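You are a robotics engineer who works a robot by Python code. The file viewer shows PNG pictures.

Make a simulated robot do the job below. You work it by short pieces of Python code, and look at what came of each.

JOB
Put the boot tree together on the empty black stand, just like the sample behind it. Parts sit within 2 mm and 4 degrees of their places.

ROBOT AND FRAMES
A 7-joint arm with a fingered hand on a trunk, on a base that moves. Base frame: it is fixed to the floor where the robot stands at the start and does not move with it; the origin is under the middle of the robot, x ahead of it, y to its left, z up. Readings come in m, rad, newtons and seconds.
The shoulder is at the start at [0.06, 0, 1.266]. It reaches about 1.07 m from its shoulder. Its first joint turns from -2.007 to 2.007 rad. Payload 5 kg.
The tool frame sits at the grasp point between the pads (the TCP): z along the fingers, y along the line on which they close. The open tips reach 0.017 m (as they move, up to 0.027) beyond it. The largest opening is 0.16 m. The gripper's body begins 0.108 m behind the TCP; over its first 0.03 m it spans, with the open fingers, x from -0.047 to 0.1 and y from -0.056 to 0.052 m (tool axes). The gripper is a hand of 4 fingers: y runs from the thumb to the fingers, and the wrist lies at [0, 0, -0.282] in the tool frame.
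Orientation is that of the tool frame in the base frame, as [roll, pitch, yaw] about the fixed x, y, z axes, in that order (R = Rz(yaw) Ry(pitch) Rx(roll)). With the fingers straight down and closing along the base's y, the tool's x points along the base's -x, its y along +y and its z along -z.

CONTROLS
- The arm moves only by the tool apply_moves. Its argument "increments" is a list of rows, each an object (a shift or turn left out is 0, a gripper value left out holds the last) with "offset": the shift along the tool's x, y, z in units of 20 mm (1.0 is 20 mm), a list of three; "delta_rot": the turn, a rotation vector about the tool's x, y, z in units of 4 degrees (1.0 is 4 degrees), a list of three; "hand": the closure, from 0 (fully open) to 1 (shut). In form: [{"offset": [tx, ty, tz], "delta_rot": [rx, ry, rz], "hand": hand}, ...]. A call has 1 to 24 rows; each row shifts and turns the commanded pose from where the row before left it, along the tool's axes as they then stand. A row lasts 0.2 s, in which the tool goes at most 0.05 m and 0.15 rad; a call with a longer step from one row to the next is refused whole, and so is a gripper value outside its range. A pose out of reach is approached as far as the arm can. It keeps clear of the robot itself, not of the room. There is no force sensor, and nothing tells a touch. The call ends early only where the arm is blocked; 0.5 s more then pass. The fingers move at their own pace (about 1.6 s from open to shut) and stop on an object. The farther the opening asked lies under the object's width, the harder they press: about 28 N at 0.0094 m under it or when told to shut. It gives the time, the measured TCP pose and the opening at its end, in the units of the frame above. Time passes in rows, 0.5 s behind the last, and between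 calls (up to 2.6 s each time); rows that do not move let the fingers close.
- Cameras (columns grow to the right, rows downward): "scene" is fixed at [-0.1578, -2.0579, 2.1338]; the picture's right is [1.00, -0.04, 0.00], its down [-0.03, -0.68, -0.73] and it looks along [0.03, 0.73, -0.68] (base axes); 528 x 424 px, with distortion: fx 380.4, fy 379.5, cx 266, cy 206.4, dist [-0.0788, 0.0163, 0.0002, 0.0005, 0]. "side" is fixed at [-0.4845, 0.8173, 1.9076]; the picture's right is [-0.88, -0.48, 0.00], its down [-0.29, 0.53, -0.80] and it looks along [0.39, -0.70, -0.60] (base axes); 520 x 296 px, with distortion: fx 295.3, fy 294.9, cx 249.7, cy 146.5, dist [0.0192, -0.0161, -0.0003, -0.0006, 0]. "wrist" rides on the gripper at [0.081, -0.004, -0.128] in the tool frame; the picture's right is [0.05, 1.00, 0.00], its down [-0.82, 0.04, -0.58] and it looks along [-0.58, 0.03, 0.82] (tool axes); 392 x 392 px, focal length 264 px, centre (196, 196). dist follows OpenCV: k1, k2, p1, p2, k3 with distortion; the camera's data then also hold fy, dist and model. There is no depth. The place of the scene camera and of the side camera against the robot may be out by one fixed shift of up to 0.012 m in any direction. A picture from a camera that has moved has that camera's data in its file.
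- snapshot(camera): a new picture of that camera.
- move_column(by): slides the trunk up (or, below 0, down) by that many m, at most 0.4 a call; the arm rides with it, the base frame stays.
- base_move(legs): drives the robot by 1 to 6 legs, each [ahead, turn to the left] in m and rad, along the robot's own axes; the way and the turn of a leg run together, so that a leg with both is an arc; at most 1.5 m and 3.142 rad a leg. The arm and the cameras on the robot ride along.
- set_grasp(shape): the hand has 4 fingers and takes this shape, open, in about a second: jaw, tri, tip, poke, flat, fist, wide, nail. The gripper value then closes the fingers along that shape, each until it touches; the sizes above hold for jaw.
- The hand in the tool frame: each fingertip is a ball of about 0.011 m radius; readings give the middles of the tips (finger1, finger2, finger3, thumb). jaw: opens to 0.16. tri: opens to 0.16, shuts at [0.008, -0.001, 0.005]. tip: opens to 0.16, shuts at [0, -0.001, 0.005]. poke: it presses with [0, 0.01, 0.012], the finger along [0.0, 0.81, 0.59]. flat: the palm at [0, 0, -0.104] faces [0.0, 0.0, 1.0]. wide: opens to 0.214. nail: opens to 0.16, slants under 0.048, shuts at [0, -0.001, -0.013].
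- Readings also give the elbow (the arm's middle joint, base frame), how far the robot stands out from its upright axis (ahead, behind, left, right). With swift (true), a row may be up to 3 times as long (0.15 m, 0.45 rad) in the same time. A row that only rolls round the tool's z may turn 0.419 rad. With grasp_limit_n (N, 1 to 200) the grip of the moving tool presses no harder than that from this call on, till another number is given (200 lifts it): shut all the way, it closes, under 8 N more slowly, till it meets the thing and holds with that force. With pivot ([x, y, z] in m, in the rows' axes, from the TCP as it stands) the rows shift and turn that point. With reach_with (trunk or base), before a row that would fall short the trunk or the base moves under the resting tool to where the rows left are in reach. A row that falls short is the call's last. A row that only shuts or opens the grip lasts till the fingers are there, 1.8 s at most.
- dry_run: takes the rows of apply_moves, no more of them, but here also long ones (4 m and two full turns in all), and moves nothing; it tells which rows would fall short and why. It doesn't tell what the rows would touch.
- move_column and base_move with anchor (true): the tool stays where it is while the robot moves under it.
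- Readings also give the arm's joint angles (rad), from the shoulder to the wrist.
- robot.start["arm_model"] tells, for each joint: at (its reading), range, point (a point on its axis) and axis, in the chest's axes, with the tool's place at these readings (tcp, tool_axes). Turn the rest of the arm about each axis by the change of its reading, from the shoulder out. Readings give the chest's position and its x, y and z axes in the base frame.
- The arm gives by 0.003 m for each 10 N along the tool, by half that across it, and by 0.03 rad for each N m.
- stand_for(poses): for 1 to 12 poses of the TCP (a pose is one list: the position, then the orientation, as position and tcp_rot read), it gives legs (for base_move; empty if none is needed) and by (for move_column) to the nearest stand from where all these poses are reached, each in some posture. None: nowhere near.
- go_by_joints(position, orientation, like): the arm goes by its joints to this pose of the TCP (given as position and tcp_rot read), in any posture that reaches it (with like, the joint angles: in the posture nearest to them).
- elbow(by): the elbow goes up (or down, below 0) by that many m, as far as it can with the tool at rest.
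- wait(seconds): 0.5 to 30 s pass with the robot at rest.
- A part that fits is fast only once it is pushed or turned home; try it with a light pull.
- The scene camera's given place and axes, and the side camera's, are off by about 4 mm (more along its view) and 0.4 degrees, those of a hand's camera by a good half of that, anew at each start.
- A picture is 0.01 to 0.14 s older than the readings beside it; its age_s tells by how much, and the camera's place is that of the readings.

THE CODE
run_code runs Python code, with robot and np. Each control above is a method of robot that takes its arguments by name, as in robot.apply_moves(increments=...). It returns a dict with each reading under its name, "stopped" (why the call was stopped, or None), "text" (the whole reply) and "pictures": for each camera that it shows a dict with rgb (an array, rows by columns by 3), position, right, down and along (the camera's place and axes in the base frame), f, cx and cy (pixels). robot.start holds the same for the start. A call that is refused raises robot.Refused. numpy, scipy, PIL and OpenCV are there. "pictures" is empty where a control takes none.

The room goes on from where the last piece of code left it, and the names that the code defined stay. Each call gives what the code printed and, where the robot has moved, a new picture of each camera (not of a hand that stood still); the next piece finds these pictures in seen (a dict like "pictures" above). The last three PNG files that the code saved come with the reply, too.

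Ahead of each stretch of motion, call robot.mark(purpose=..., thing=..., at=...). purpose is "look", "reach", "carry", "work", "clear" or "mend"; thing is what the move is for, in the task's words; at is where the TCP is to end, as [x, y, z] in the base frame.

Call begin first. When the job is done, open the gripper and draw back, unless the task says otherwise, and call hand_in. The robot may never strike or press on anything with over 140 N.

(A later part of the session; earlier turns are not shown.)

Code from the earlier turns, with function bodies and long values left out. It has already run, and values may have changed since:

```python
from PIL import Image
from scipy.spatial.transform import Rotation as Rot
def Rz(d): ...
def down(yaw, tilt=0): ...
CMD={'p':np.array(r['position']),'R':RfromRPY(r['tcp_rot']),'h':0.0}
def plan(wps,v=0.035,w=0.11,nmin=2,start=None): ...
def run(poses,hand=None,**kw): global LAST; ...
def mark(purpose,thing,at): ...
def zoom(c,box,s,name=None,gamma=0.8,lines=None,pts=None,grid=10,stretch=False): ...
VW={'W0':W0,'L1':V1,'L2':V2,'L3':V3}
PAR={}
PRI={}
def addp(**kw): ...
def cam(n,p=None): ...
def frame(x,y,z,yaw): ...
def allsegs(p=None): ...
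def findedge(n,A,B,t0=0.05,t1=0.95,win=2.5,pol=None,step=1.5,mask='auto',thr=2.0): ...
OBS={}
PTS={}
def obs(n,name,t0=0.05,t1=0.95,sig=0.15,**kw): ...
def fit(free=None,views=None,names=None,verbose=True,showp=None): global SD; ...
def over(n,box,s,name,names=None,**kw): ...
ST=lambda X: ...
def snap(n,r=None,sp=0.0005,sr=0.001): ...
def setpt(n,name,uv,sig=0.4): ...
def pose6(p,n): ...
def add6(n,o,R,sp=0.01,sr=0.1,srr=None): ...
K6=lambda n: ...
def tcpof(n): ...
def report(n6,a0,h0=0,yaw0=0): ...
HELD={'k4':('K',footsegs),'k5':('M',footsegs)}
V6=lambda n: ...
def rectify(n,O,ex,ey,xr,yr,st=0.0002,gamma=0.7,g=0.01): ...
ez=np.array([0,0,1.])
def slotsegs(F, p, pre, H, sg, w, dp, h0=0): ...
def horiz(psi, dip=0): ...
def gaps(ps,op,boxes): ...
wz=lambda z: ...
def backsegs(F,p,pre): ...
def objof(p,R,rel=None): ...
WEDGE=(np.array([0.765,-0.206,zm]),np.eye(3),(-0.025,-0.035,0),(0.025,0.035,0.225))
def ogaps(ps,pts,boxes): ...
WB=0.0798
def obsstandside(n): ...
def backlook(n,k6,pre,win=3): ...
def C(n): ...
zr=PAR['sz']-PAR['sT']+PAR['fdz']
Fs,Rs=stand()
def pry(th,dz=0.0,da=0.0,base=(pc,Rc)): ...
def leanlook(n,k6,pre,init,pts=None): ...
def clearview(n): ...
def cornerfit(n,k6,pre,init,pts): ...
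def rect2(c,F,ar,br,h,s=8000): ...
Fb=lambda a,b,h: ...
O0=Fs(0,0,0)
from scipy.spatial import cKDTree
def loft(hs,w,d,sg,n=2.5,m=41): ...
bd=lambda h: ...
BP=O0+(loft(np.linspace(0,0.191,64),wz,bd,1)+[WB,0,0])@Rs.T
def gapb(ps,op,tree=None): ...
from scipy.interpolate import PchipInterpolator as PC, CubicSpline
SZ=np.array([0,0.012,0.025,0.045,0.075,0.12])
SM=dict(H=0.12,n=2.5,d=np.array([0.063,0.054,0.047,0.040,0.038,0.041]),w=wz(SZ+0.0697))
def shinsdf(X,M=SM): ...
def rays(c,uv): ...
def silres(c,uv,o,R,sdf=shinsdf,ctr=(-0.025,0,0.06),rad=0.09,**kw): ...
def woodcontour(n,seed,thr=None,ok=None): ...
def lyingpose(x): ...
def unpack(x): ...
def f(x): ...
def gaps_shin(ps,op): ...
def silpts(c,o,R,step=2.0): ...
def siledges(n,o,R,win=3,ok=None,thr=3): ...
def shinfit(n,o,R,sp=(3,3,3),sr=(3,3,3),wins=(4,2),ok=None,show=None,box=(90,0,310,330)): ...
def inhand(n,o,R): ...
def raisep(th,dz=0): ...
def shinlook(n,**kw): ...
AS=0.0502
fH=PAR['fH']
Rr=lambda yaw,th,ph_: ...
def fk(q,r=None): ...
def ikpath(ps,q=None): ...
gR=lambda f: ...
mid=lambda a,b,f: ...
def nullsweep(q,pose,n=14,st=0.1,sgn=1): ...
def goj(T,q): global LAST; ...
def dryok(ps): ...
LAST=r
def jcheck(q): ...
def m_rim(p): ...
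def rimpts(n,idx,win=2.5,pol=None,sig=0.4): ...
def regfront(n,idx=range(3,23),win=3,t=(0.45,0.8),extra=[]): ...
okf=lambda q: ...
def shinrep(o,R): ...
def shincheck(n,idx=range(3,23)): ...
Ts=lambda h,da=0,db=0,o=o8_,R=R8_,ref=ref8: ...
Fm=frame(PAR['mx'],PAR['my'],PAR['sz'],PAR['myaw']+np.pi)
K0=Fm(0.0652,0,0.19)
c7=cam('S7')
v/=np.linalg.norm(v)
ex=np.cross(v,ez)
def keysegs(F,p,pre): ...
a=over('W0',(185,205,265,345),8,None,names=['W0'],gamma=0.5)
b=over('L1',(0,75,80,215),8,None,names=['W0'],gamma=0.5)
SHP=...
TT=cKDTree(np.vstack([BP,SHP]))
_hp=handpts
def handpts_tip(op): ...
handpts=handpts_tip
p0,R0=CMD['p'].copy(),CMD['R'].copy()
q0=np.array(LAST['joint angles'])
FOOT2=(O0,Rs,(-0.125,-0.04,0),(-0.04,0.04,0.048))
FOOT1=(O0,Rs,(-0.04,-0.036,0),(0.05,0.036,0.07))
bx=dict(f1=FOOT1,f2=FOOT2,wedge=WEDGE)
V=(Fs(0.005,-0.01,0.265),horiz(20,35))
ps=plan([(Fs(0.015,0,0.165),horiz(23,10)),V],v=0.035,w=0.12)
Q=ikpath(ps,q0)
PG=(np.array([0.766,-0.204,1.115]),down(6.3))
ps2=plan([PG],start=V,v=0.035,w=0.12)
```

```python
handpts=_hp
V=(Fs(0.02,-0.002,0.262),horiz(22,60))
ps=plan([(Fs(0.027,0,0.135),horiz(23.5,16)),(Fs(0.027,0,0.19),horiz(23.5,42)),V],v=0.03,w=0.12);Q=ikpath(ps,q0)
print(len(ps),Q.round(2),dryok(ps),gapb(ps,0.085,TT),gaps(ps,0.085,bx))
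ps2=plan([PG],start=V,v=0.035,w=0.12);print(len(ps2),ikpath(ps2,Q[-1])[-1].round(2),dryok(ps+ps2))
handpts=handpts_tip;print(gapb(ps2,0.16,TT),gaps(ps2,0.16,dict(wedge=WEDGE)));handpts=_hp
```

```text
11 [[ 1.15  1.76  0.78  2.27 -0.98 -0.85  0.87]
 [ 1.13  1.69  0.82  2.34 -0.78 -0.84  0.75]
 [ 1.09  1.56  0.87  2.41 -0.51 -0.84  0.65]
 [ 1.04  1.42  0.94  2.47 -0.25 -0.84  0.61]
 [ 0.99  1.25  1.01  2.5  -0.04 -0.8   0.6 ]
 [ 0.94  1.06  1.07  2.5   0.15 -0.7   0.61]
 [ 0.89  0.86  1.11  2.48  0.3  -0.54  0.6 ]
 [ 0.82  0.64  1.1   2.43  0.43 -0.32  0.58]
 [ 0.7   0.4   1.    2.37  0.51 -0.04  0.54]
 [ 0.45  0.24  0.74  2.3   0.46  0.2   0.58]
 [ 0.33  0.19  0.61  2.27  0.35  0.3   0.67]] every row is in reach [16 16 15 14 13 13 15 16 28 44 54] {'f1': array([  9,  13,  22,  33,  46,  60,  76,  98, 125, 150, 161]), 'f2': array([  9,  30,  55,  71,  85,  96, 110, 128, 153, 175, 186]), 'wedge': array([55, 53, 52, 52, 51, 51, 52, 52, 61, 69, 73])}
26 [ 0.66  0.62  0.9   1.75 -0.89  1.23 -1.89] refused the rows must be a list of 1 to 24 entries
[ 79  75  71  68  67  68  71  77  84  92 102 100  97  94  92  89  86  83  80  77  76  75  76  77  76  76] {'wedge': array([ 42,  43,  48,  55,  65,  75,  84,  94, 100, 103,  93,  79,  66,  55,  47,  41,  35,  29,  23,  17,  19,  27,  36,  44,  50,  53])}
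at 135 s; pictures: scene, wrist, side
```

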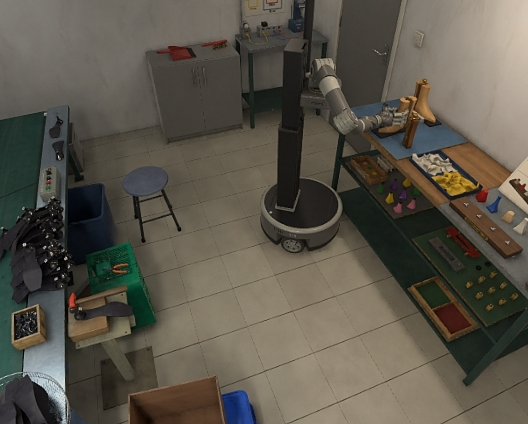

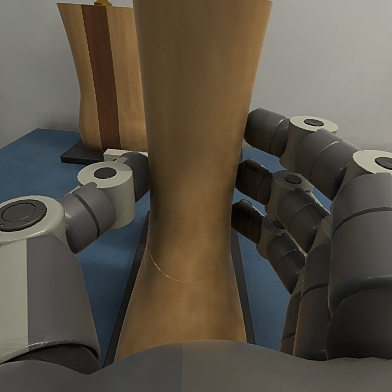

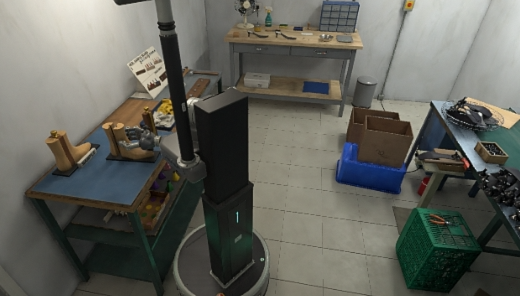

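```python
mark('clear','shin piece of the boot tree',V[0])
r=run([(CMD['p'],CMD['R'])],hand=1-0.085/0.16);print(r['fingertips'])
c=snap('S10',sp=0.001,sr=0.002)
Image.fromarray(c['rgb']).resize((980,980),Image.LANCZOS).save('w.png')
```

```text
t 136.3 pos [0.7694, -0.0093, 0.9688] err mm [-1.1 -0.  -0.2] deg [-0.08 -0.08 -0.15] open 0.0838 q [1.154, 1.794, 0.763, 2.236, -1.066, -0.874, 0.92] chest z 1.2655
[[0.0299, 0.0522, 0.0059], [-0.0007, 0.0513, 0.0063], [-0.0299, 0.0519, 0.005], [0.0008, -0.0547, 0.0046]]
at 136 s; pictures: scene, wrist, side, w.png
```

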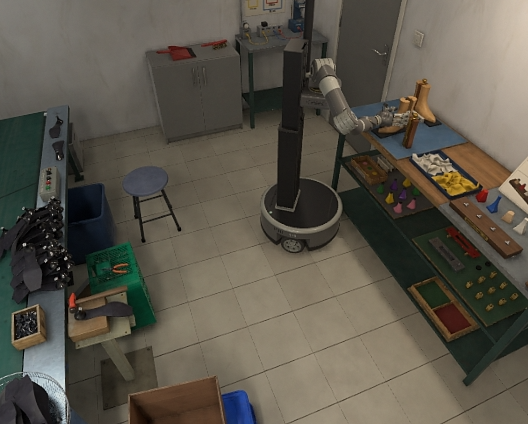

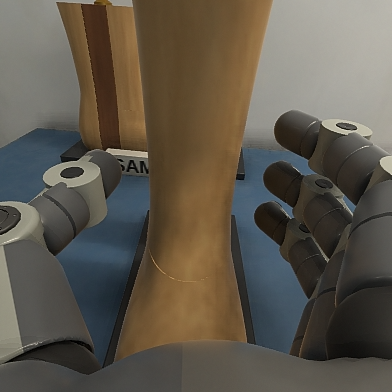

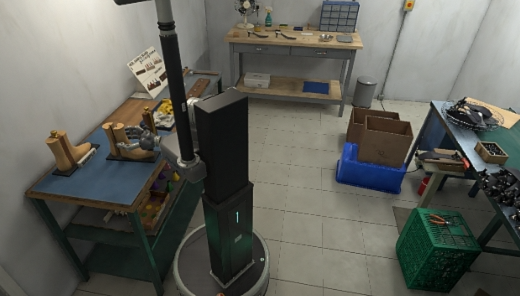

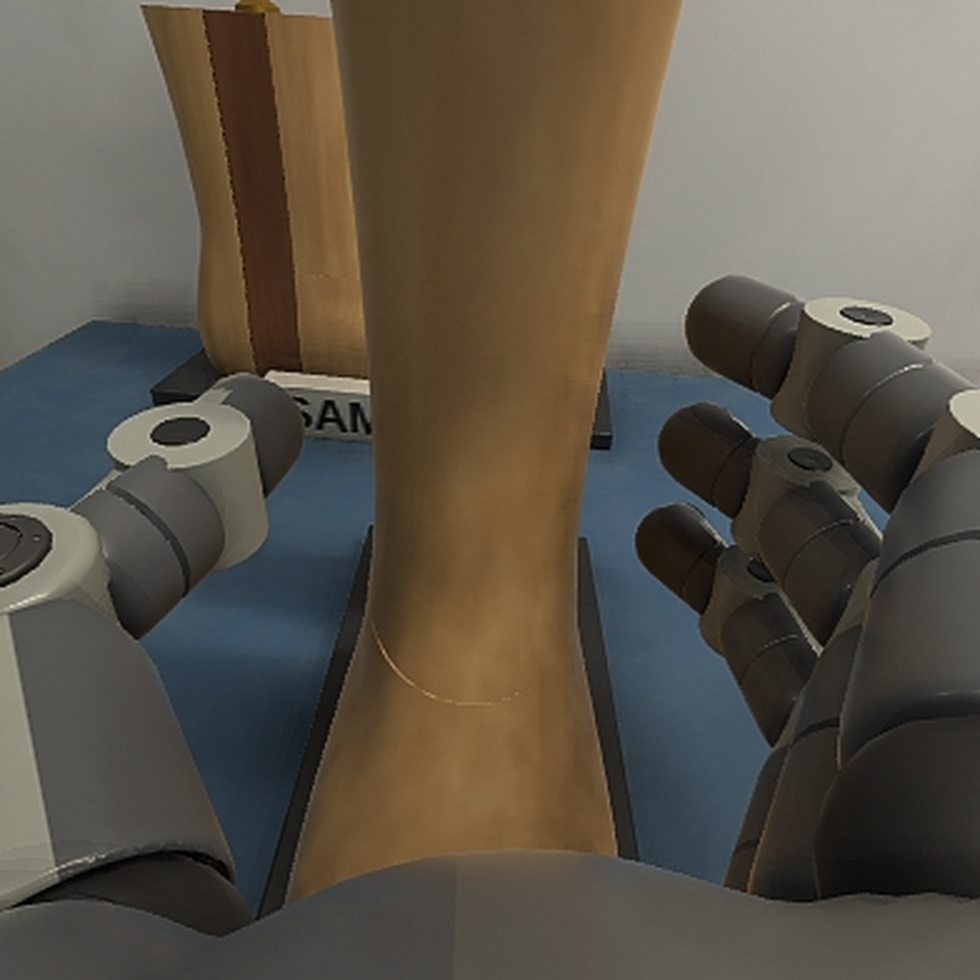

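```python
PG=(np.array([0.768,-0.204,1.115]),down(186.3))
ps2=plan([PG],start=V,v=0.035,w=0.12);print(len(ps2),ikpath(ps2,Q[-1])[-1].round(2),dryok(ps+ps2))
mark('clear','shin piece of the boot tree',V[0])
r=run(ps);print([l for l in r['text'].split('\n') if 'reach' in l])
c=snap('T1',sp=0.001,sr=0.002)
Image.fromarray(c['rgb']).resize((980,980),Image.LANCZOS).save('w.png')
```

```text
8 [ 0.13  0.46  0.18  1.74 -0.4   1.11  0.94] every row is in reach
t 139.3 pos [0.7598, -0.0153, 1.1262] err mm [-1.1 -0.5  0.6] deg [ 0.12 -0.1   0.16] open 0.0842 q [0.367, 0.188, 0.648, 2.274, 0.349, 0.297, 0.67] chest z 1.2658
[]
at 139 s; pictures: scene, wrist, side, w.png
```

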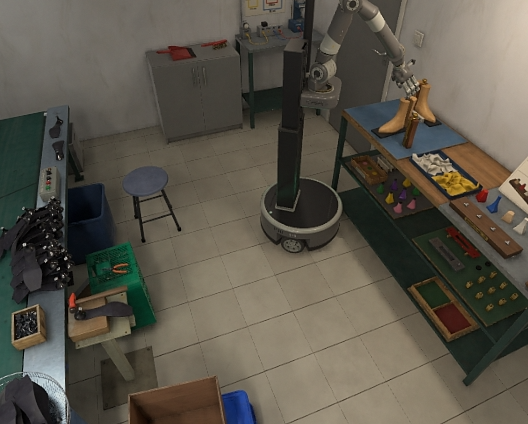

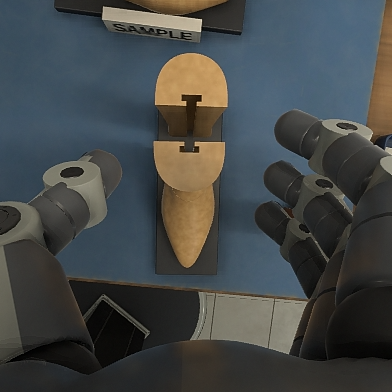

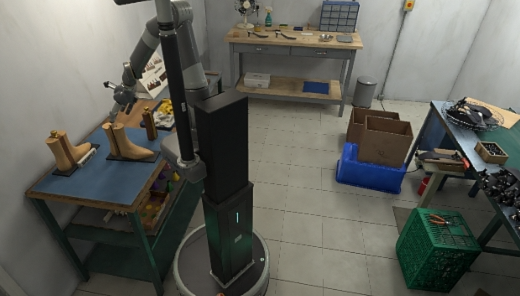

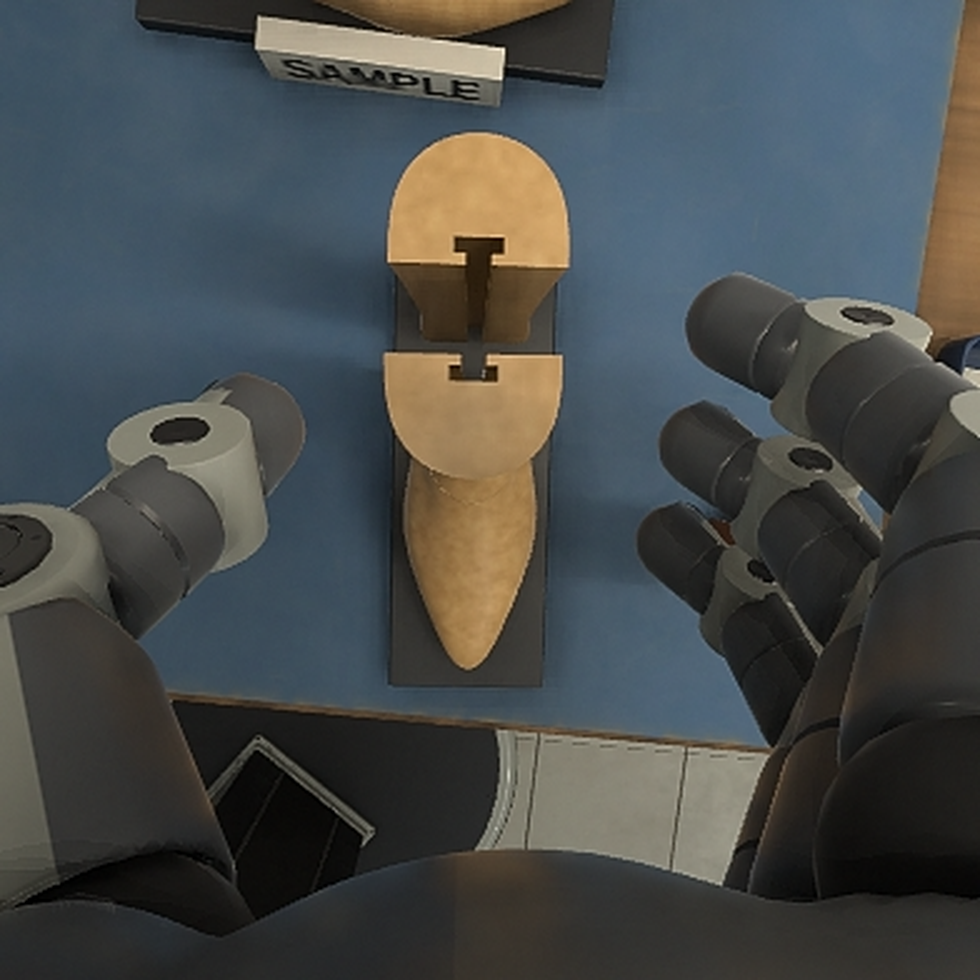

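```python
addp(SH=(0.1202,0.0004),Sw=(0.0299,0.0005),Sd=(0.0412,0.001),tn=(0.0244,0.002))
def toprim(F,p,pre,H,sg,w,d):
    n=p['tn']*100;t=np.radians(np.linspace(-84,84,25));P=[F(sg*d*np.cos(a)**(2/n),w*np.sign(a)*abs(np.sin(a))**(2/n),H) for a in t]
    return {f'{pre}r{i:02d}':(P[i],P[i+1]) for i in range(24)}
def shinsegs(F,p,pre): return {**slotsegs(F,p,pre,p['SH'],-1,p['Sw'],p['Sd']),**toprim(F,p,pre,p['SH'],-1,p['Sw'],p['Sd'])}
def backsegs2(F,p,pre): return {**backsegs(F,p,pre),**toprim(F,p,pre,p['BH'],1,p['Bw'],p['Bd'])}
for k in ['k4','k5','k7','j2','j3','j4','j5','j6','j7','j8','j9']:
    pre=HELD[k][0]
    for D_ in (OBS,PTS):
        for kk in [kk for kk in D_ if kk[1].startswith(pre)]: del D_[kk]
    del HELD[k]
PAR['BH']=0.19;PRI['BH']=(0.19,0.0003)
add6('b1',Fs(WB,0.0004,0),Rs,sp=0.0008,sr=0.02,srr=0.003);HELD['b1']=('BB',backsegs2)
add6('s1',Fs(PAR['qa'],PAR['qb'],fH),Rs,sp=0.0008,sr=0.02,srr=0.003);HELD['s1']=('SS',shinsegs)
PRI['b1Z']=(PAR['b1Z'],0.0003);PRI['s1Z']=(PAR['s1Z'],0.0003)
def edgepts(n,name,t0=0.15,t1=0.85,win=2,pol=None,sig=0.35,step=2,thr=2):
    A_,B_=allsegs()[name] if not isinstance(name,tuple) else name[1];name=name if not isinstance(name,tuple) else name[0]
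    e=findedge(n,A_,B_,t0,t1,win=win,pol=pol,step=step,thr=thr)
    if len(e)>=2: OBS[(n,name,round(t0,2))]=(e,sig,(t0,t1,{}))
def obstop(n,pre,win=2,rim=range(24),slot=True,face=True):
    S_=allsegs()
    for i in rim: edgepts(n,(f'{pre}r{i:02d}',S_[f'{pre}r{i:02d}']),win=win)
    if face:
        for s_ in('topL','topR'): obs(n,pre+s_,0.05,0.95,win=win,sig=0.25,step=1)
    if slot:
        obs(n,pre+'tback',0.15,0.85,win=win,sig=0.25,step=1)
        for s_ in('tsideL','tsideR'): edgepts(n,(pre+s_,S_[pre+s_]),0.35,0.7,win=win)
n='T1';VW[n]['mask']=None
obs(n,'tl',0.02,0.3,win=3,sig=0.3);obs(n,'tr',0.02,0.3,win=3,sig=0.3);obs(n,'tn',0.1,0.9,win=3,sig=0.3)
for w in (3,1.5):
    obstop(n,'BB',w,rim=[i for i in range(24)]);obstop(n,'SS',w,rim=[0,1,2,3,4,5,18,19,20,21,22,23])
    for s_ in('botL','botR'): obs(n,'BB'+s_,0.1,0.9,win=w,sig=0.3,step=1)
    fit(free=V6(n)+K6('b1')+K6('s1')+['tn','Bw','Sw','Bd'],views=[n],showp=V6(n)+['tn','Bw','Sw','Bd'])
report('b1',WB);report('s1',AS,fH)
S_=allsegs()
for k in ['BBmL','BBmR','SSmL','SSmR','BBcL','BBcR','SScL','SScR']: print(k,np.round(ST(np.array(S_[k]))*1000,2))
over(n,(140,45,245,205),7,'a.png',names=['BB','SS','t'])
```

```text
cost 25.5 T1:tl=0.47/0.10(18) T1:tr=-0.28/0.20(24) T1:BBr06=-0.28/0.18(3) T1:BBr07=-0.40/0.05(3) T1:BBr08=-0.32/0.08(3) T1:BBr11=0.53/0.22(3) T1:BBr12=0.59/0.02(3) T1:BBr16=-0.29/0.10(3) T1:BBtsideL=0.30/0.09(3) T1:SSr19=-0.31/0.15(3) T1:SSr23=0.41/0.13(3) T1:SStsideR=0.41/0.02(3) T1:BBbotR=-0.31/0.08(7)
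T1_tx=-0.29±0.59  T1_ty=-1.03±0.61  T1_tz=0.37±0.75  T1_rx=0.06±0.08d  T1_ry=-0.06±0.08d  T1_rz=0.05±0.11d  tn=24.80±0.42  Bw=30.33±0.20  Sw=30.43±0.20  Bd=41.71±0.24
cost 24.7 T1:tl=0.47/0.10(18) T1:tr=-0.28/0.20(24) T1:BBr07=-0.41/0.04(3) T1:BBr08=-0.32/0.05(3) T1:BBr11=0.52/0.22(3) T1:BBr12=0.61/0.01(3) T1:BBtsideL=0.39/0.03(3) T1:SSr19=-0.29/0.10(3) T1:SSr23=0.35/0.12(3) T1:SStsideR=0.38/0.03(3) T1:BBbotR=-0.30/0.15(7)
T1_tx=-0.29±0.59  T1_ty=-1.03±0.61  T1_tz=0.35±0.75  T1_rx=0.06±0.08d  T1_ry=-0.06±0.08d  T1_rz=0.05±0.11d  tn=24.85±0.42  Bw=30.35±0.20  Sw=30.44±0.20  Bd=41.71±0.23
b1 off place mm (along,left,up) [ 0.12  0.39 -0.02] rot deg (x,y,z) [ 0.02 -0.16  0.09]
s1 off place mm (along,left,up) [0.12 0.99 0.06] rot deg (x,y,z) [-0.05  0.05  0.64]
BBmL [ 79.37   4.67 189.98]
BBmR [ 79.38  -3.98 189.98]
SSmL [ 50.38   5.42 189.91]
SSmR [ 50.48  -3.23 189.92]
BBcL [ 79.33  30.69 189.98]
BBcR [ 79.42 -30.01 189.97]
SScL [ 50.09  31.53 189.89]
SScR [ 50.77 -29.35 189.94]
at 139 s; pictures: a.png
```

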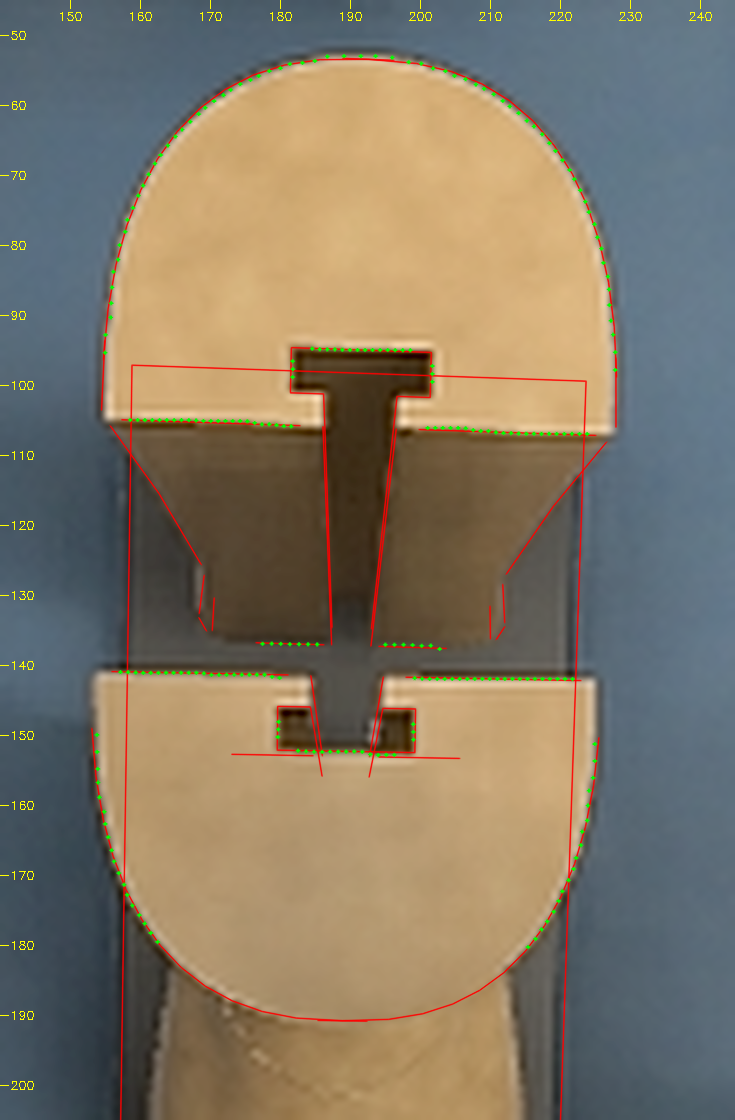

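```python
mark('reach','key of the boot tree',PG[0])
r=robot.set_grasp(shape='tip');LAST=r
handpts=handpts_tip
ps2=plan([PG],v=0.035,w=0.12);print(gapb(ps2,0.16,TT),gaps(ps2,0.16,dict(wedge=WEDGE)))
r=run(ps2,hand=1-0.055/0.16);print(r['fingertips'])
c=snap('K1',sp=0.001,sr=0.002)
Image.fromarray(c['rgb']).resize((980,980),Image.LANCZOS).save('w.png')
over('K1',(140,40,260,240),5,'a.png',names=['W0'],gamma=0.6)
```

```text
[75 64 56 53 55 65 78 86] {'wedge': array([37, 34, 27, 24, 23, 27, 42, 51])}
t 142.3 pos [0.7689, -0.2038, 1.1135] err mm [ 0.9  0.2 -1.5] deg [0.06 0.24 0.29] open 0.0588 q [0.136, 0.464, 0.182, 1.735, -0.403, 1.117, 0.939] chest z 1.2658
[[0.0294, 0.1244, -0.0146], [0.0011, 0.0372, 0.0057], [-0.03, 0.1191, -0.01], [-0.0003, -0.0456, 0.0041]]
at 142 s; pictures: scene, wrist, side, w.png, a.png
```

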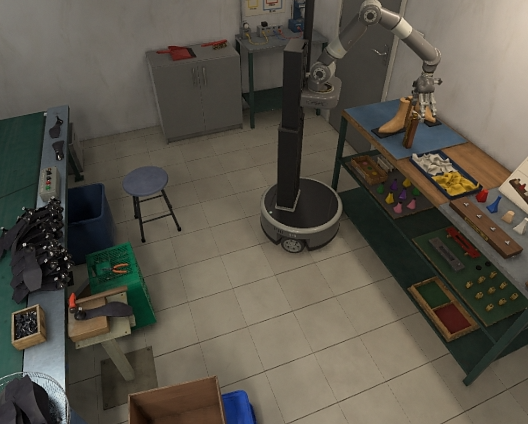

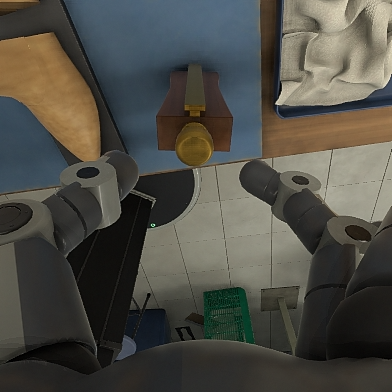

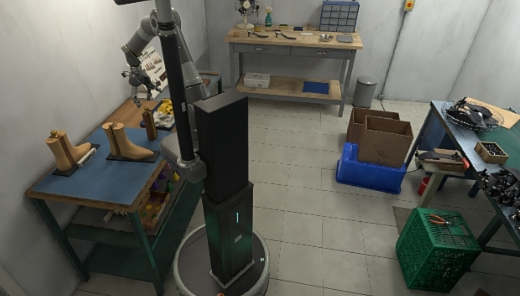

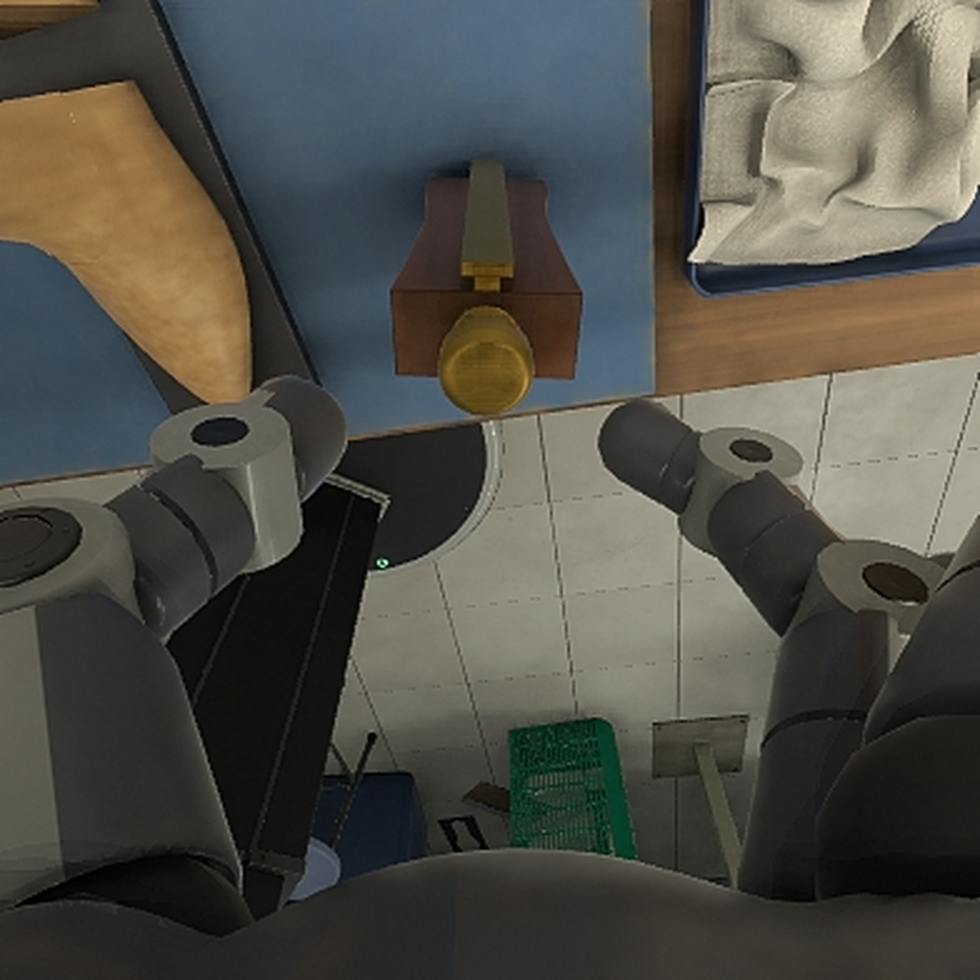

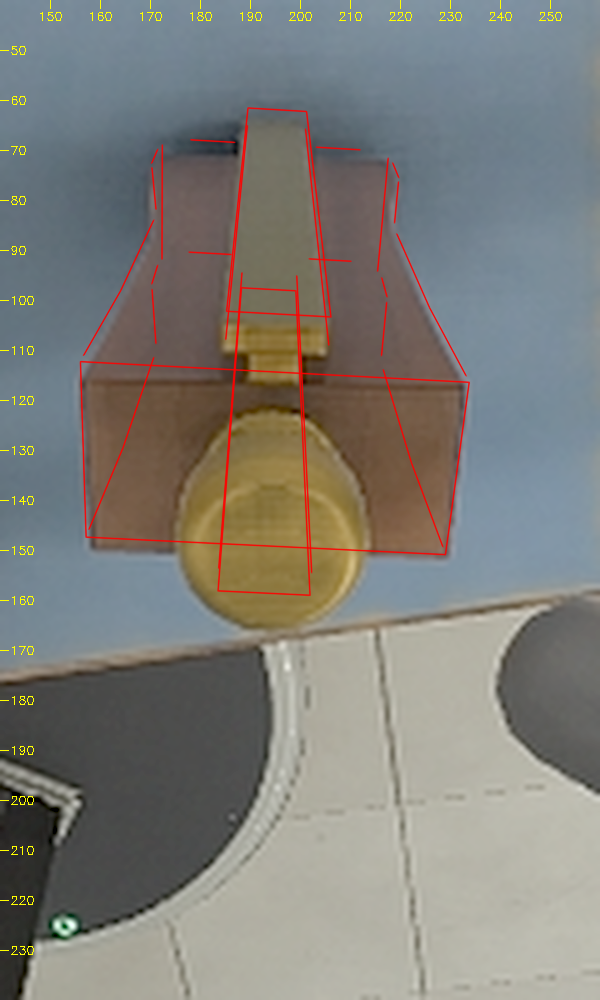

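```python
n='K1';VW[n]['mask']=None
obs(n,'tr',0.3,0.6,win=3,sig=0.4,pol=None)
for nm,uv in dict(cfL=(156.2,116.0),cfR=(232.8,116.9),cnL=(158.0,149.7),cnR=(229.6,151.0)).items(): setpt(n,'W0'+nm,uv,0.5)
fit(free=['w0X','w0Y','w0yaw'],views=[n],names=['W0'],showp=['w0X','w0Y','w0yaw'])
def obskey(n,pre,win=2,top=True,bottom=True):
    S_=allsegs();VW[n]['mask']=None
    def e(nm,t0=0.1,t1=0.9,sig=0.3,step=1.2,**k): edgepts(n,(pre+nm,S_[pre+nm]),t0,t1,win=win,sig=sig,step=step,**k)
    if top:
        e('topf',0.03,0.33);e('topf',0.67,0.97);e('sideL');e('sideR');e('topn',0.03,0.2);e('topn',0.8,0.97);e('Ttopf')
    for s_ in 'LR':
        for i in (1,2,3): e(f'e{i}f{s_}',0.05,0.95,step=1.5)
        e('Tof'+s_,0.1,0.95,step=2)
        if bottom: e('botf'+s_,0.1,0.9,step=1)
    if bottom: e('Tbotf',0.15,0.85,step=1)
obskey(n,'W0')
KP=['kH','kT','kTw','kTo','kT0','kT1','kw']
fit(free=['w0X','w0Y','w0Z','w0yaw']+V6(n)+KP,views=[n],showp=['w0X','w0Y','w0Z','w0yaw']+KP)
a=over('K1',(145,50,245,175),8,None,names=['W0'],gamma=0.6);b=zoom(cam('K1'),(145,50,245,175),8,None,gamma=0.6)
Image.fromarray(np.hstack([a,b])).save('a.png')
a=over('W0',(185,205,265,345),8,None,names=['W0'],gamma=0.5);b=over('L1',(0,75,80,215),8,None,names=['W0'],gamma=0.5)
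Image.fromarray(np.hstack([a,b])).save('b.png')
```

```text
cost 4.8 K1:W0cfL=[-0.6 -0.5] K1:W0cnL=[0.1 0.5]
w0X=768.64±0.21  w0Y=-204.23±0.20  w0yaw=8.36±0.36d
cost 31.9 K1:tr=0.23/1.37(43) K1:W0topf=-0.03/0.55(19) K1:W0topf=0.32/0.46(19) K1:W0sideR=0.25/0.19(23) K1:W0topn=-0.20/0.25(10) K1:W0e1fL=0.53/0.26(5) K1:W0e2fL=-0.07/0.47(9) K1:W0e3fL=-0.35/0.08(9) K1:W0botfL=-0.40/0.05(7) K1:W0e1fR=0.71/0.26(5) K1:W0Tbotf=0.33/1.26(8) K1:W0cfR=[0.2 0.4] K1:W0cnL=[0.3 0.4]
w0X=767.42±1.10  w0Y=-202.96±0.68  w0Z=851.72±0.40  w0yaw=8.28±0.25d  kH=188.96±0.96  kT=14.44±0.14  kTw=8.13±0.20  kTo=23.93±0.42  kT0=-0.37±1.85  kT1=-1.94±1.40  kw=0.08±0.20
at 142 s; pictures: a.png, b.png
```

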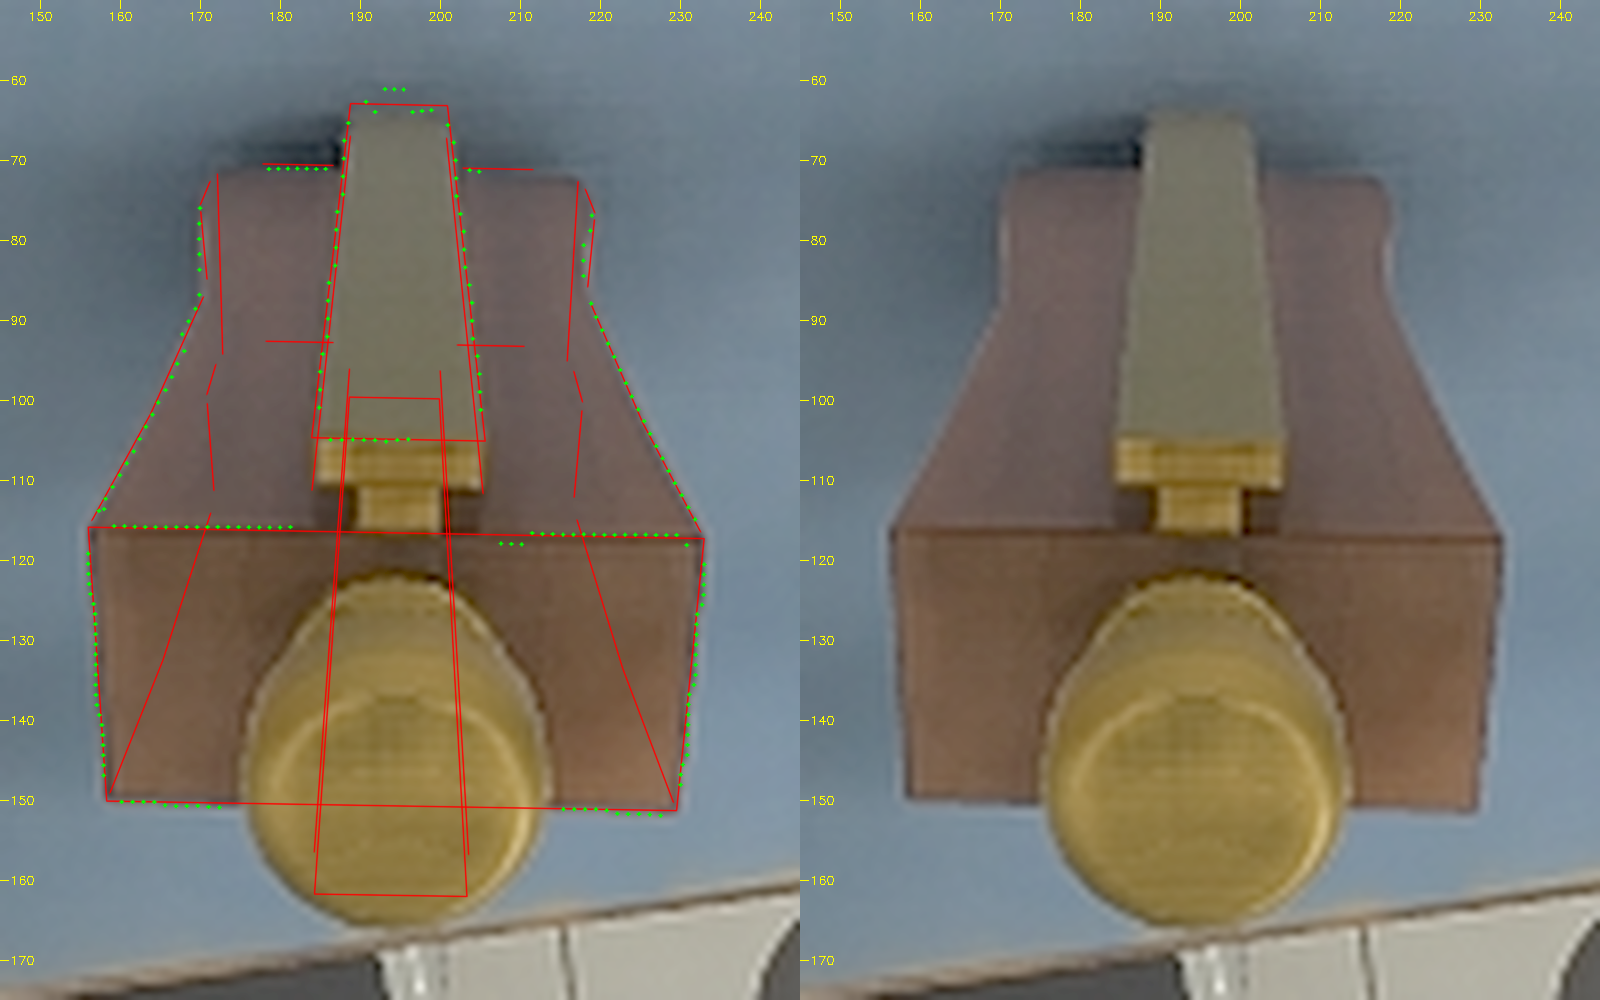

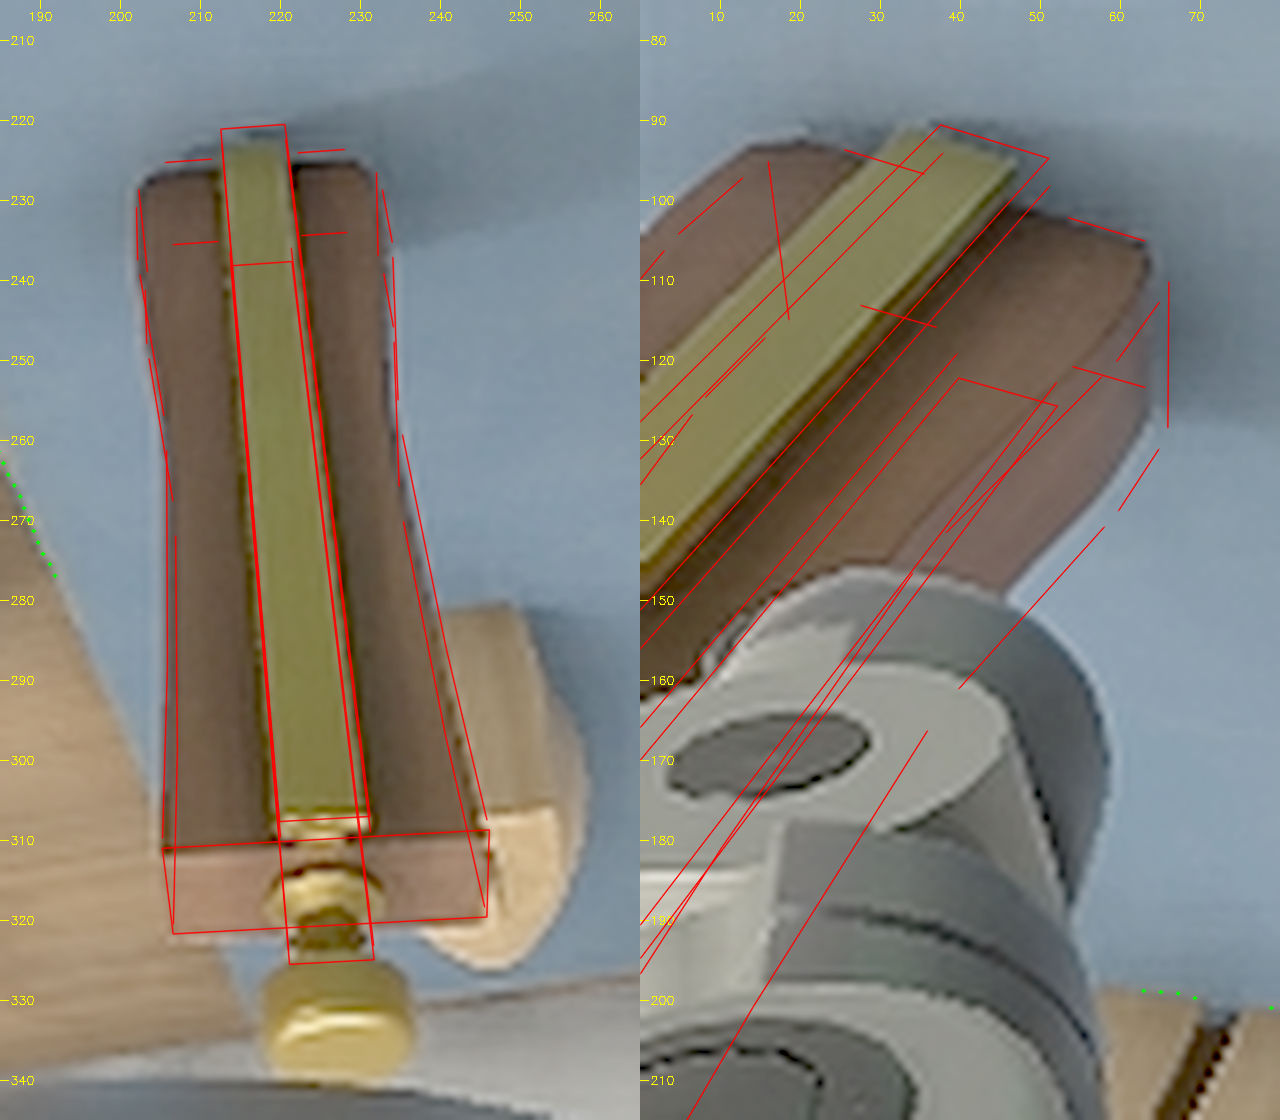

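```python
n='K1';clearview(n)
addp(kH=(0.19,0.0003),kT1=(0,0.0003),kT0=(0.004,0.003))
for nm,uv in dict(cfL=(156.2,116.0),cfR=(232.8,116.9),cnL=(158.0,149.7),cnR=(229.6,151.0)).items(): setpt(n,'W0'+nm,uv,0.5)
fit(free=['w0X','w0Y','w0yaw'],views=[n],names=['W0'],verbose=False)
obskey(n,'W0',win=1.5)
for k in [k for k in OBS if k[0]==n and k[1]=='W0Tbotf']: del OBS[k]
OBS[(n,'W0Tbotf',0.1)]=(np.array([[191,64.1],[195,63.9],[199,64.0]]),0.5,(0,1,{}))
for m,pts in (('W0',dict(Tbotn=[[214,223.0],[217,222.9],[220,222.8]],botnL=[[223,225.2],[228,225.1]],botnR=[[206,226.3],[211,226.0]],Ttopn=[[220,306.6],[230,306.3]],topn=[[207,311.3],[216,311.0],[234,310.2],[243,309.7]],topf=[[207,322.2],[216,322],[240,320.8]],TonL=[[221.3,226],[230.5,303]],TonR=[[212.8,226],[219.2,303]])),):
    for k,v in pts.items(): OBS[(m,'W0'+k,0.1)]=(np.array(v,float),0.5,(0,1,{}))
fit(free=['w0X','w0Y','w0Z','w0yaw']+V6(n)+V6('W0')+KP,views=[n,'W0'],showp=['w0X','w0Y','w0Z','w0yaw']+KP+V6(n))
a=over('W0',(185,205,265,345),8,None,names=['W0'],gamma=0.5);b=over('K1',(155,50,235,190),8,None,names=['W0'],gamma=0.5)
Image.fromarray(np.hstack([a,b])).save('b.png')
ow,Rw=pose6(PAR,'w0');ph,Rh=tcpof(n);print(ow,ph-CMD['p'],np.degrees(Rot.from_matrix(Rh@CMD['R'].T).as_rotvec()))
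```

```text
cost 38.1 K1:W0topn=-0.25/0.26(10) K1:W0e1fL=0.58/0.27(5) K1:W0e2fL=-0.11/0.46(9) K1:W0e3fL=-0.40/0.08(9) K1:W0botfL=-0.56/0.05(7) K1:W0e1fR=0.48/0.26(5) K1:W0botfR=-0.34/0.95(6) W0:W0botnL=0.97/0.13(2) W0:W0botnR=-0.72/0.03(2) W0:W0Ttopn=-0.88/0.14(2) W0:W0topn=-0.31/0.19(4) W0:W0TonL=-0.53/0.08(2) K1:W0cnL=[0.4 0.5]
w0X=768.75±0.72  w0Y=-203.67±0.67  w0Z=851.59±0.36  w0yaw=8.35±0.25d  K1_tx=-0.84±0.68  K1_ty=-0.04±0.73  K1_tz=-0.33±0.93  K1_rx=0.10±0.08d  K1_ry=0.04±0.09d  K1_rz=0.06±0.10d  kH=189.75±0.28  kT=14.38±0.12  kTw=8.19±0.20  kTo=23.18±0.28  kT0=3.90±1.70  kT1=0.09±0.29  kw=-0.10±0.15
[ 0.7687 -0.2037  0.8516] [ 0.0019  0.0015 -0.001 ] [-0.0305  0.0204  0.1283]
at 142 s; pictures: b.png
```

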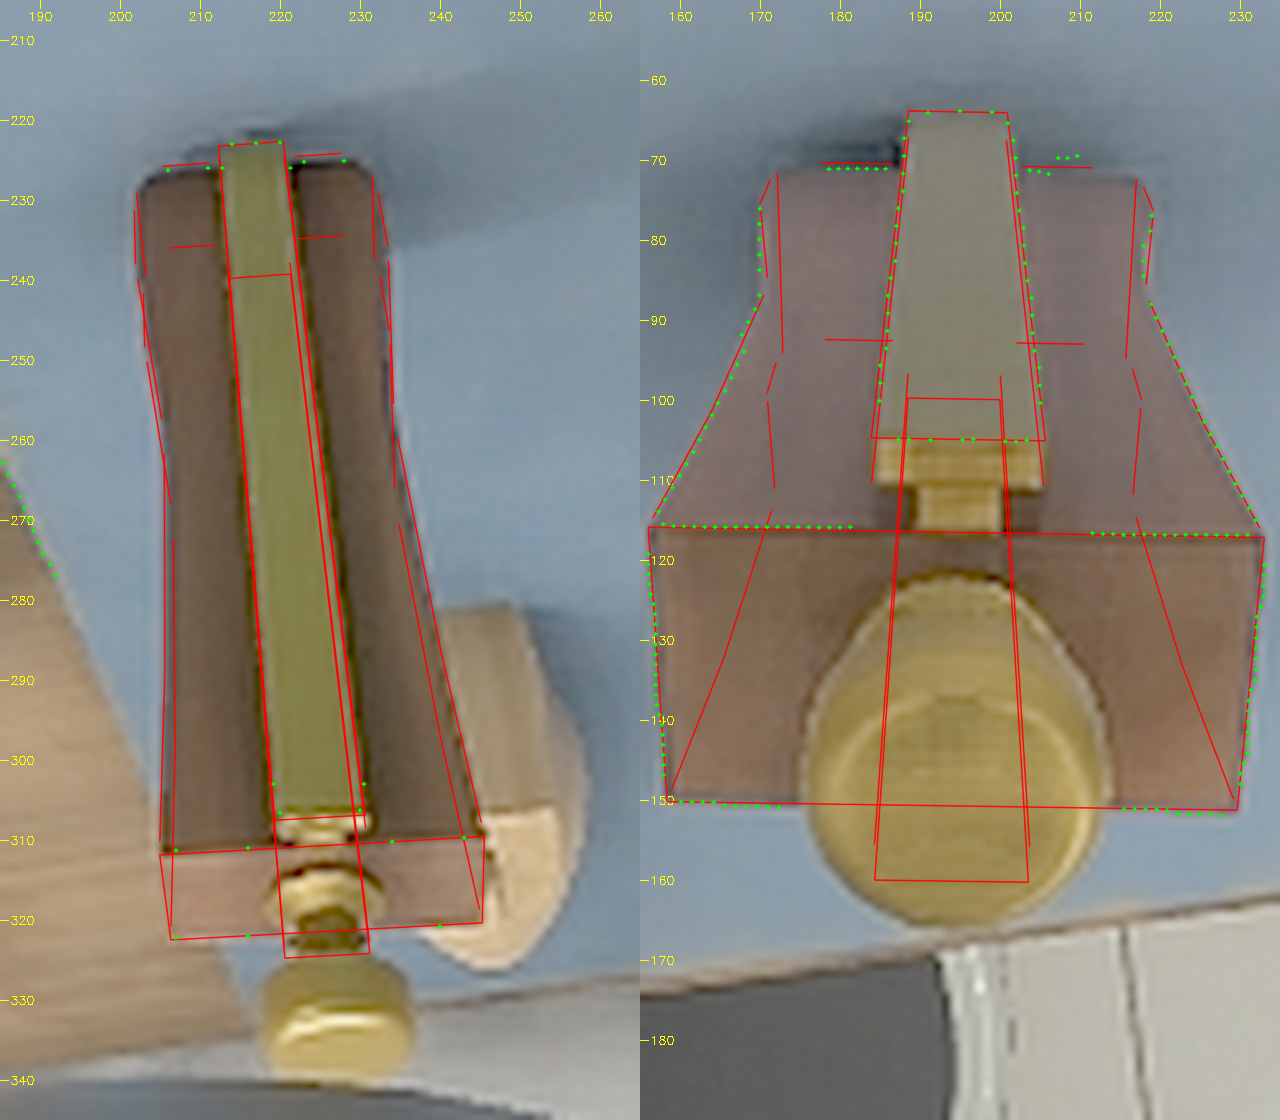

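```python
bias=ph-CMD['p']
GK=(ow+ez*(PAR['kH']+0.0187)-bias,down(188.35-0.13))
ps=plan([GK],v=0.018,nmin=4);print(len(ps))
mark('reach','key of the boot tree',GK[0])
r=run(ps,hand=1-0.05/0.16);print(r['fingertips'])
def keylook(n,k6,pre,init,win=(3,1.5),free=None,**kw):
    c=snap(n,sp=0.001,sr=0.002);add6(k6,*init,sp=0.005,sr=0.05);HELD[k6]=(pre,keysegs)
    for w in win:
        obskey(n,pre,w,**kw);fit(free=free or K6(k6),views=[n],showp=['none'],verbose=w==win[-1])
    o,R=pose6(PAR,k6);ph,Rh=tcpof(n);rel=(Rh.T@(o-ph),Rh.T@R)
    print('key top in hand',np.round(Rh.T@(o+R[:,2]*PAR['kH']-ph)*1000,2),'bottom',np.round(rel[0]*1000,2),'deg',np.round(np.degrees(Rot.from_matrix(rel[1]@(down(180).T).T).as_rotvec()),2))
    return o,R,rel
o,R,rel=keylook('K2','w2','W2',(ow,Rw),free=['w2X','w2Y','w2Z','w2yaw'])
c=cam('K2');ph,Rh=tcpof('K2');t=np.linspace(0,2*np.pi,40)
def ball(ctr,rad):
    v=ctr-c['position'];v/=np.linalg.norm(v);e1=np.cross(v,c['down']);e1/=np.linalg.norm(e1);e2=np.cross(v,e1);return ctr+rad*(np.outer(np.cos(t),e1)+np.outer(np.sin(t),e2))
S_=allsegs()
zoom(c,(90,60,300,260),5,'a.png',gamma=0.6,lines=[np.array(v) for k,v in S_.items() if k.startswith('W2') and np.ndim(v)==2]+[ball(ph+Rh@np.array([0,0.036,0.006]),0.011),ball(ph+Rh@np.array([0,-0.038,0.004]),0.013)])
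```

```text
5
t 143.7 pos [0.7674, -0.2049, 1.0607] err mm [ 0.6  0.3 -0.3] deg [-0.01  0.29 -0.26] open 0.0512 q [0.154, 0.543, 0.202, 1.775, -0.403, 0.983, 0.984] chest z 1.2678
[[0.03, 0.1237, -0.0142], [0.0001, 0.0347, 0.006], [-0.0301, 0.1248, -0.015], [0.0007, -0.0374, 0.0045]]
cost 26.5 K2:W2topf=0.21/0.24(24) K2:W2sideL=-0.05/0.67(26) K2:W2sideR=0.09/0.62(19) K2:W2topn=-0.23/0.21(12) K2:W2Ttopf=0.29/0.35(17) K2:W2e1fL=0.72/0.15(6) K2:W2botfL=-0.80/0.08(7) K2:W2e1fR=0.30/0.16(6) K2:W2botfR=1.01/0.17(4) K2:W2Tbotf=0.38/0.62(8)

key top in hand [-0.16  1.01 20.62] bottom [  0.91   0.97 210.36] deg [ 0.01  0.32 -0.32]
at 144 s; pictures: scene, wrist, side, a.png
```

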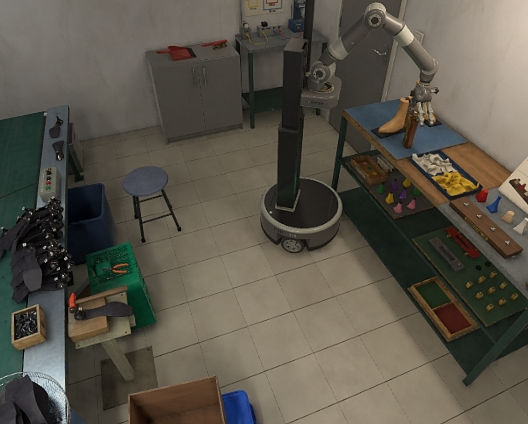

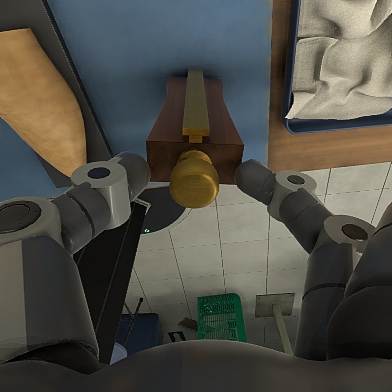

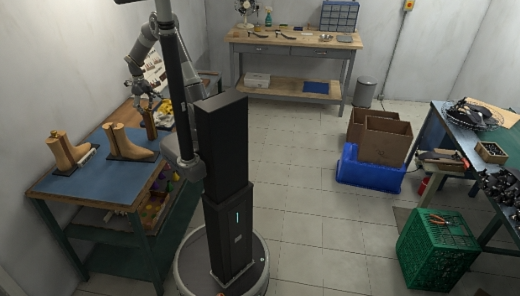

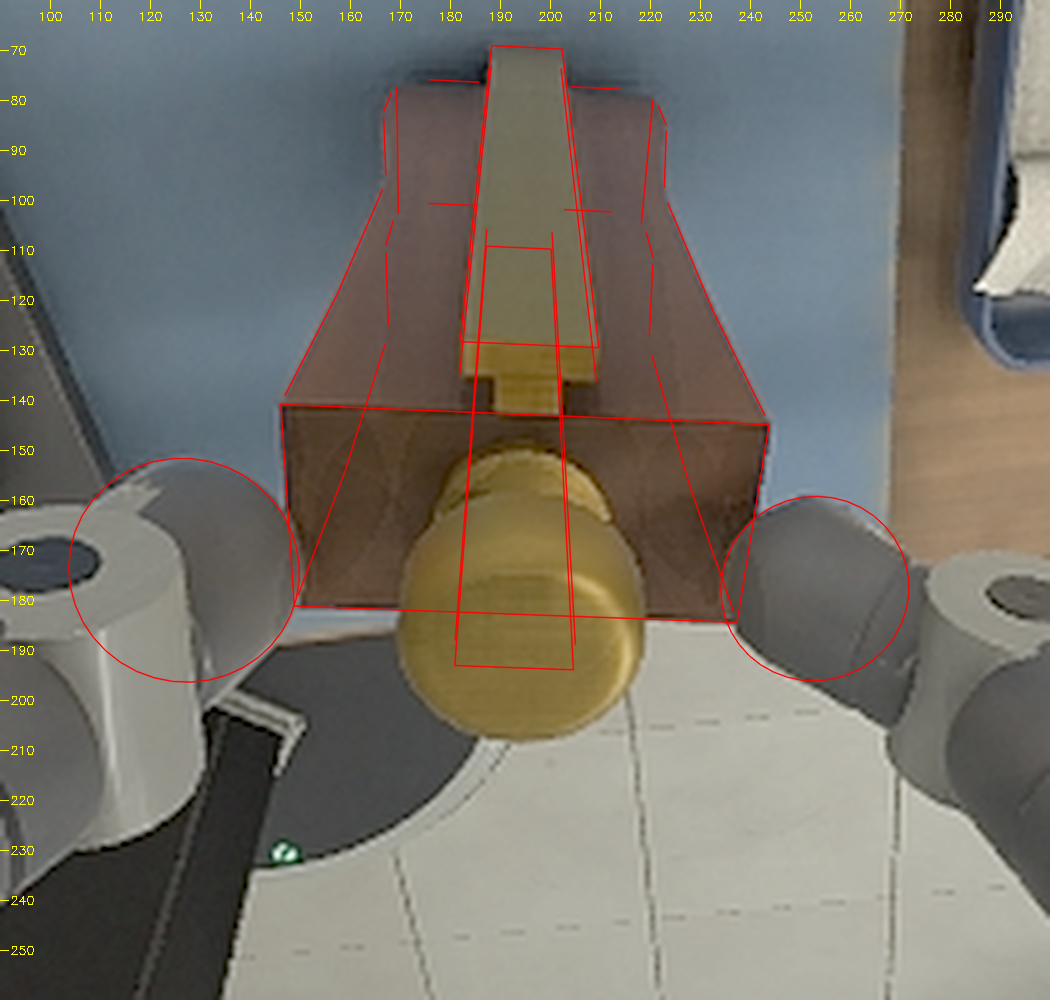

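```python
T=(CMD['p']+CMD['R']@np.array([0,0.0006,0.0019]),CMD['R'])
mark('reach','key of the boot tree',T[0])
r=run([T,T],hand=[None,1.0]);print(r['fingertips'])
o3,R3,rel3=keylook('K3','w3','W3',(o,R))
over('K3',(110,55,280,225),6,'a.png',names=['W3'],gamma=0.6)
```

```text
t 145.8 pos [0.7673, -0.206, 1.06] err mm [ 0.4 -0.2  0.9] deg [-0.12  0.21 -0.26] open 0.034 q [0.154, 0.545, 0.201, 1.78, -0.403, 0.974, 0.986] chest z 1.2678
[[0.0297, 0.1113, -0.0051], [0.0001, 0.0313, 0.0055], [-0.0296, 0.1144, -0.0059], [0.0, -0.0278, 0.0042]]
cost 34.5 K3:W3sideL=-0.20/0.74(18) K3:W3sideR=-0.42/0.87(25) K3:W3topn=-0.89/0.85(6) K3:W3Ttopf=0.27/0.26(19) K3:W3e1fL=0.60/0.13(6) K3:W3e2fL=-0.42/0.16(13) K3:W3e3fL=-0.33/0.10(14) K3:W3TofL=-0.24/0.21(21) K3:W3botfL=-0.53/0.12(8) K3:W3e1fR=0.32/0.12(6) K3:W3botfR=0.13/0.56(8) K3:W3Tbotf=0.83/0.64(8)

key top in hand [ 1.54  0.3  17.6 ] bottom [  1.38  -0.33 207.34] deg [ 0.19 -0.05 -0.26]
at 146 s; pictures: scene, wrist, side, a.png
```

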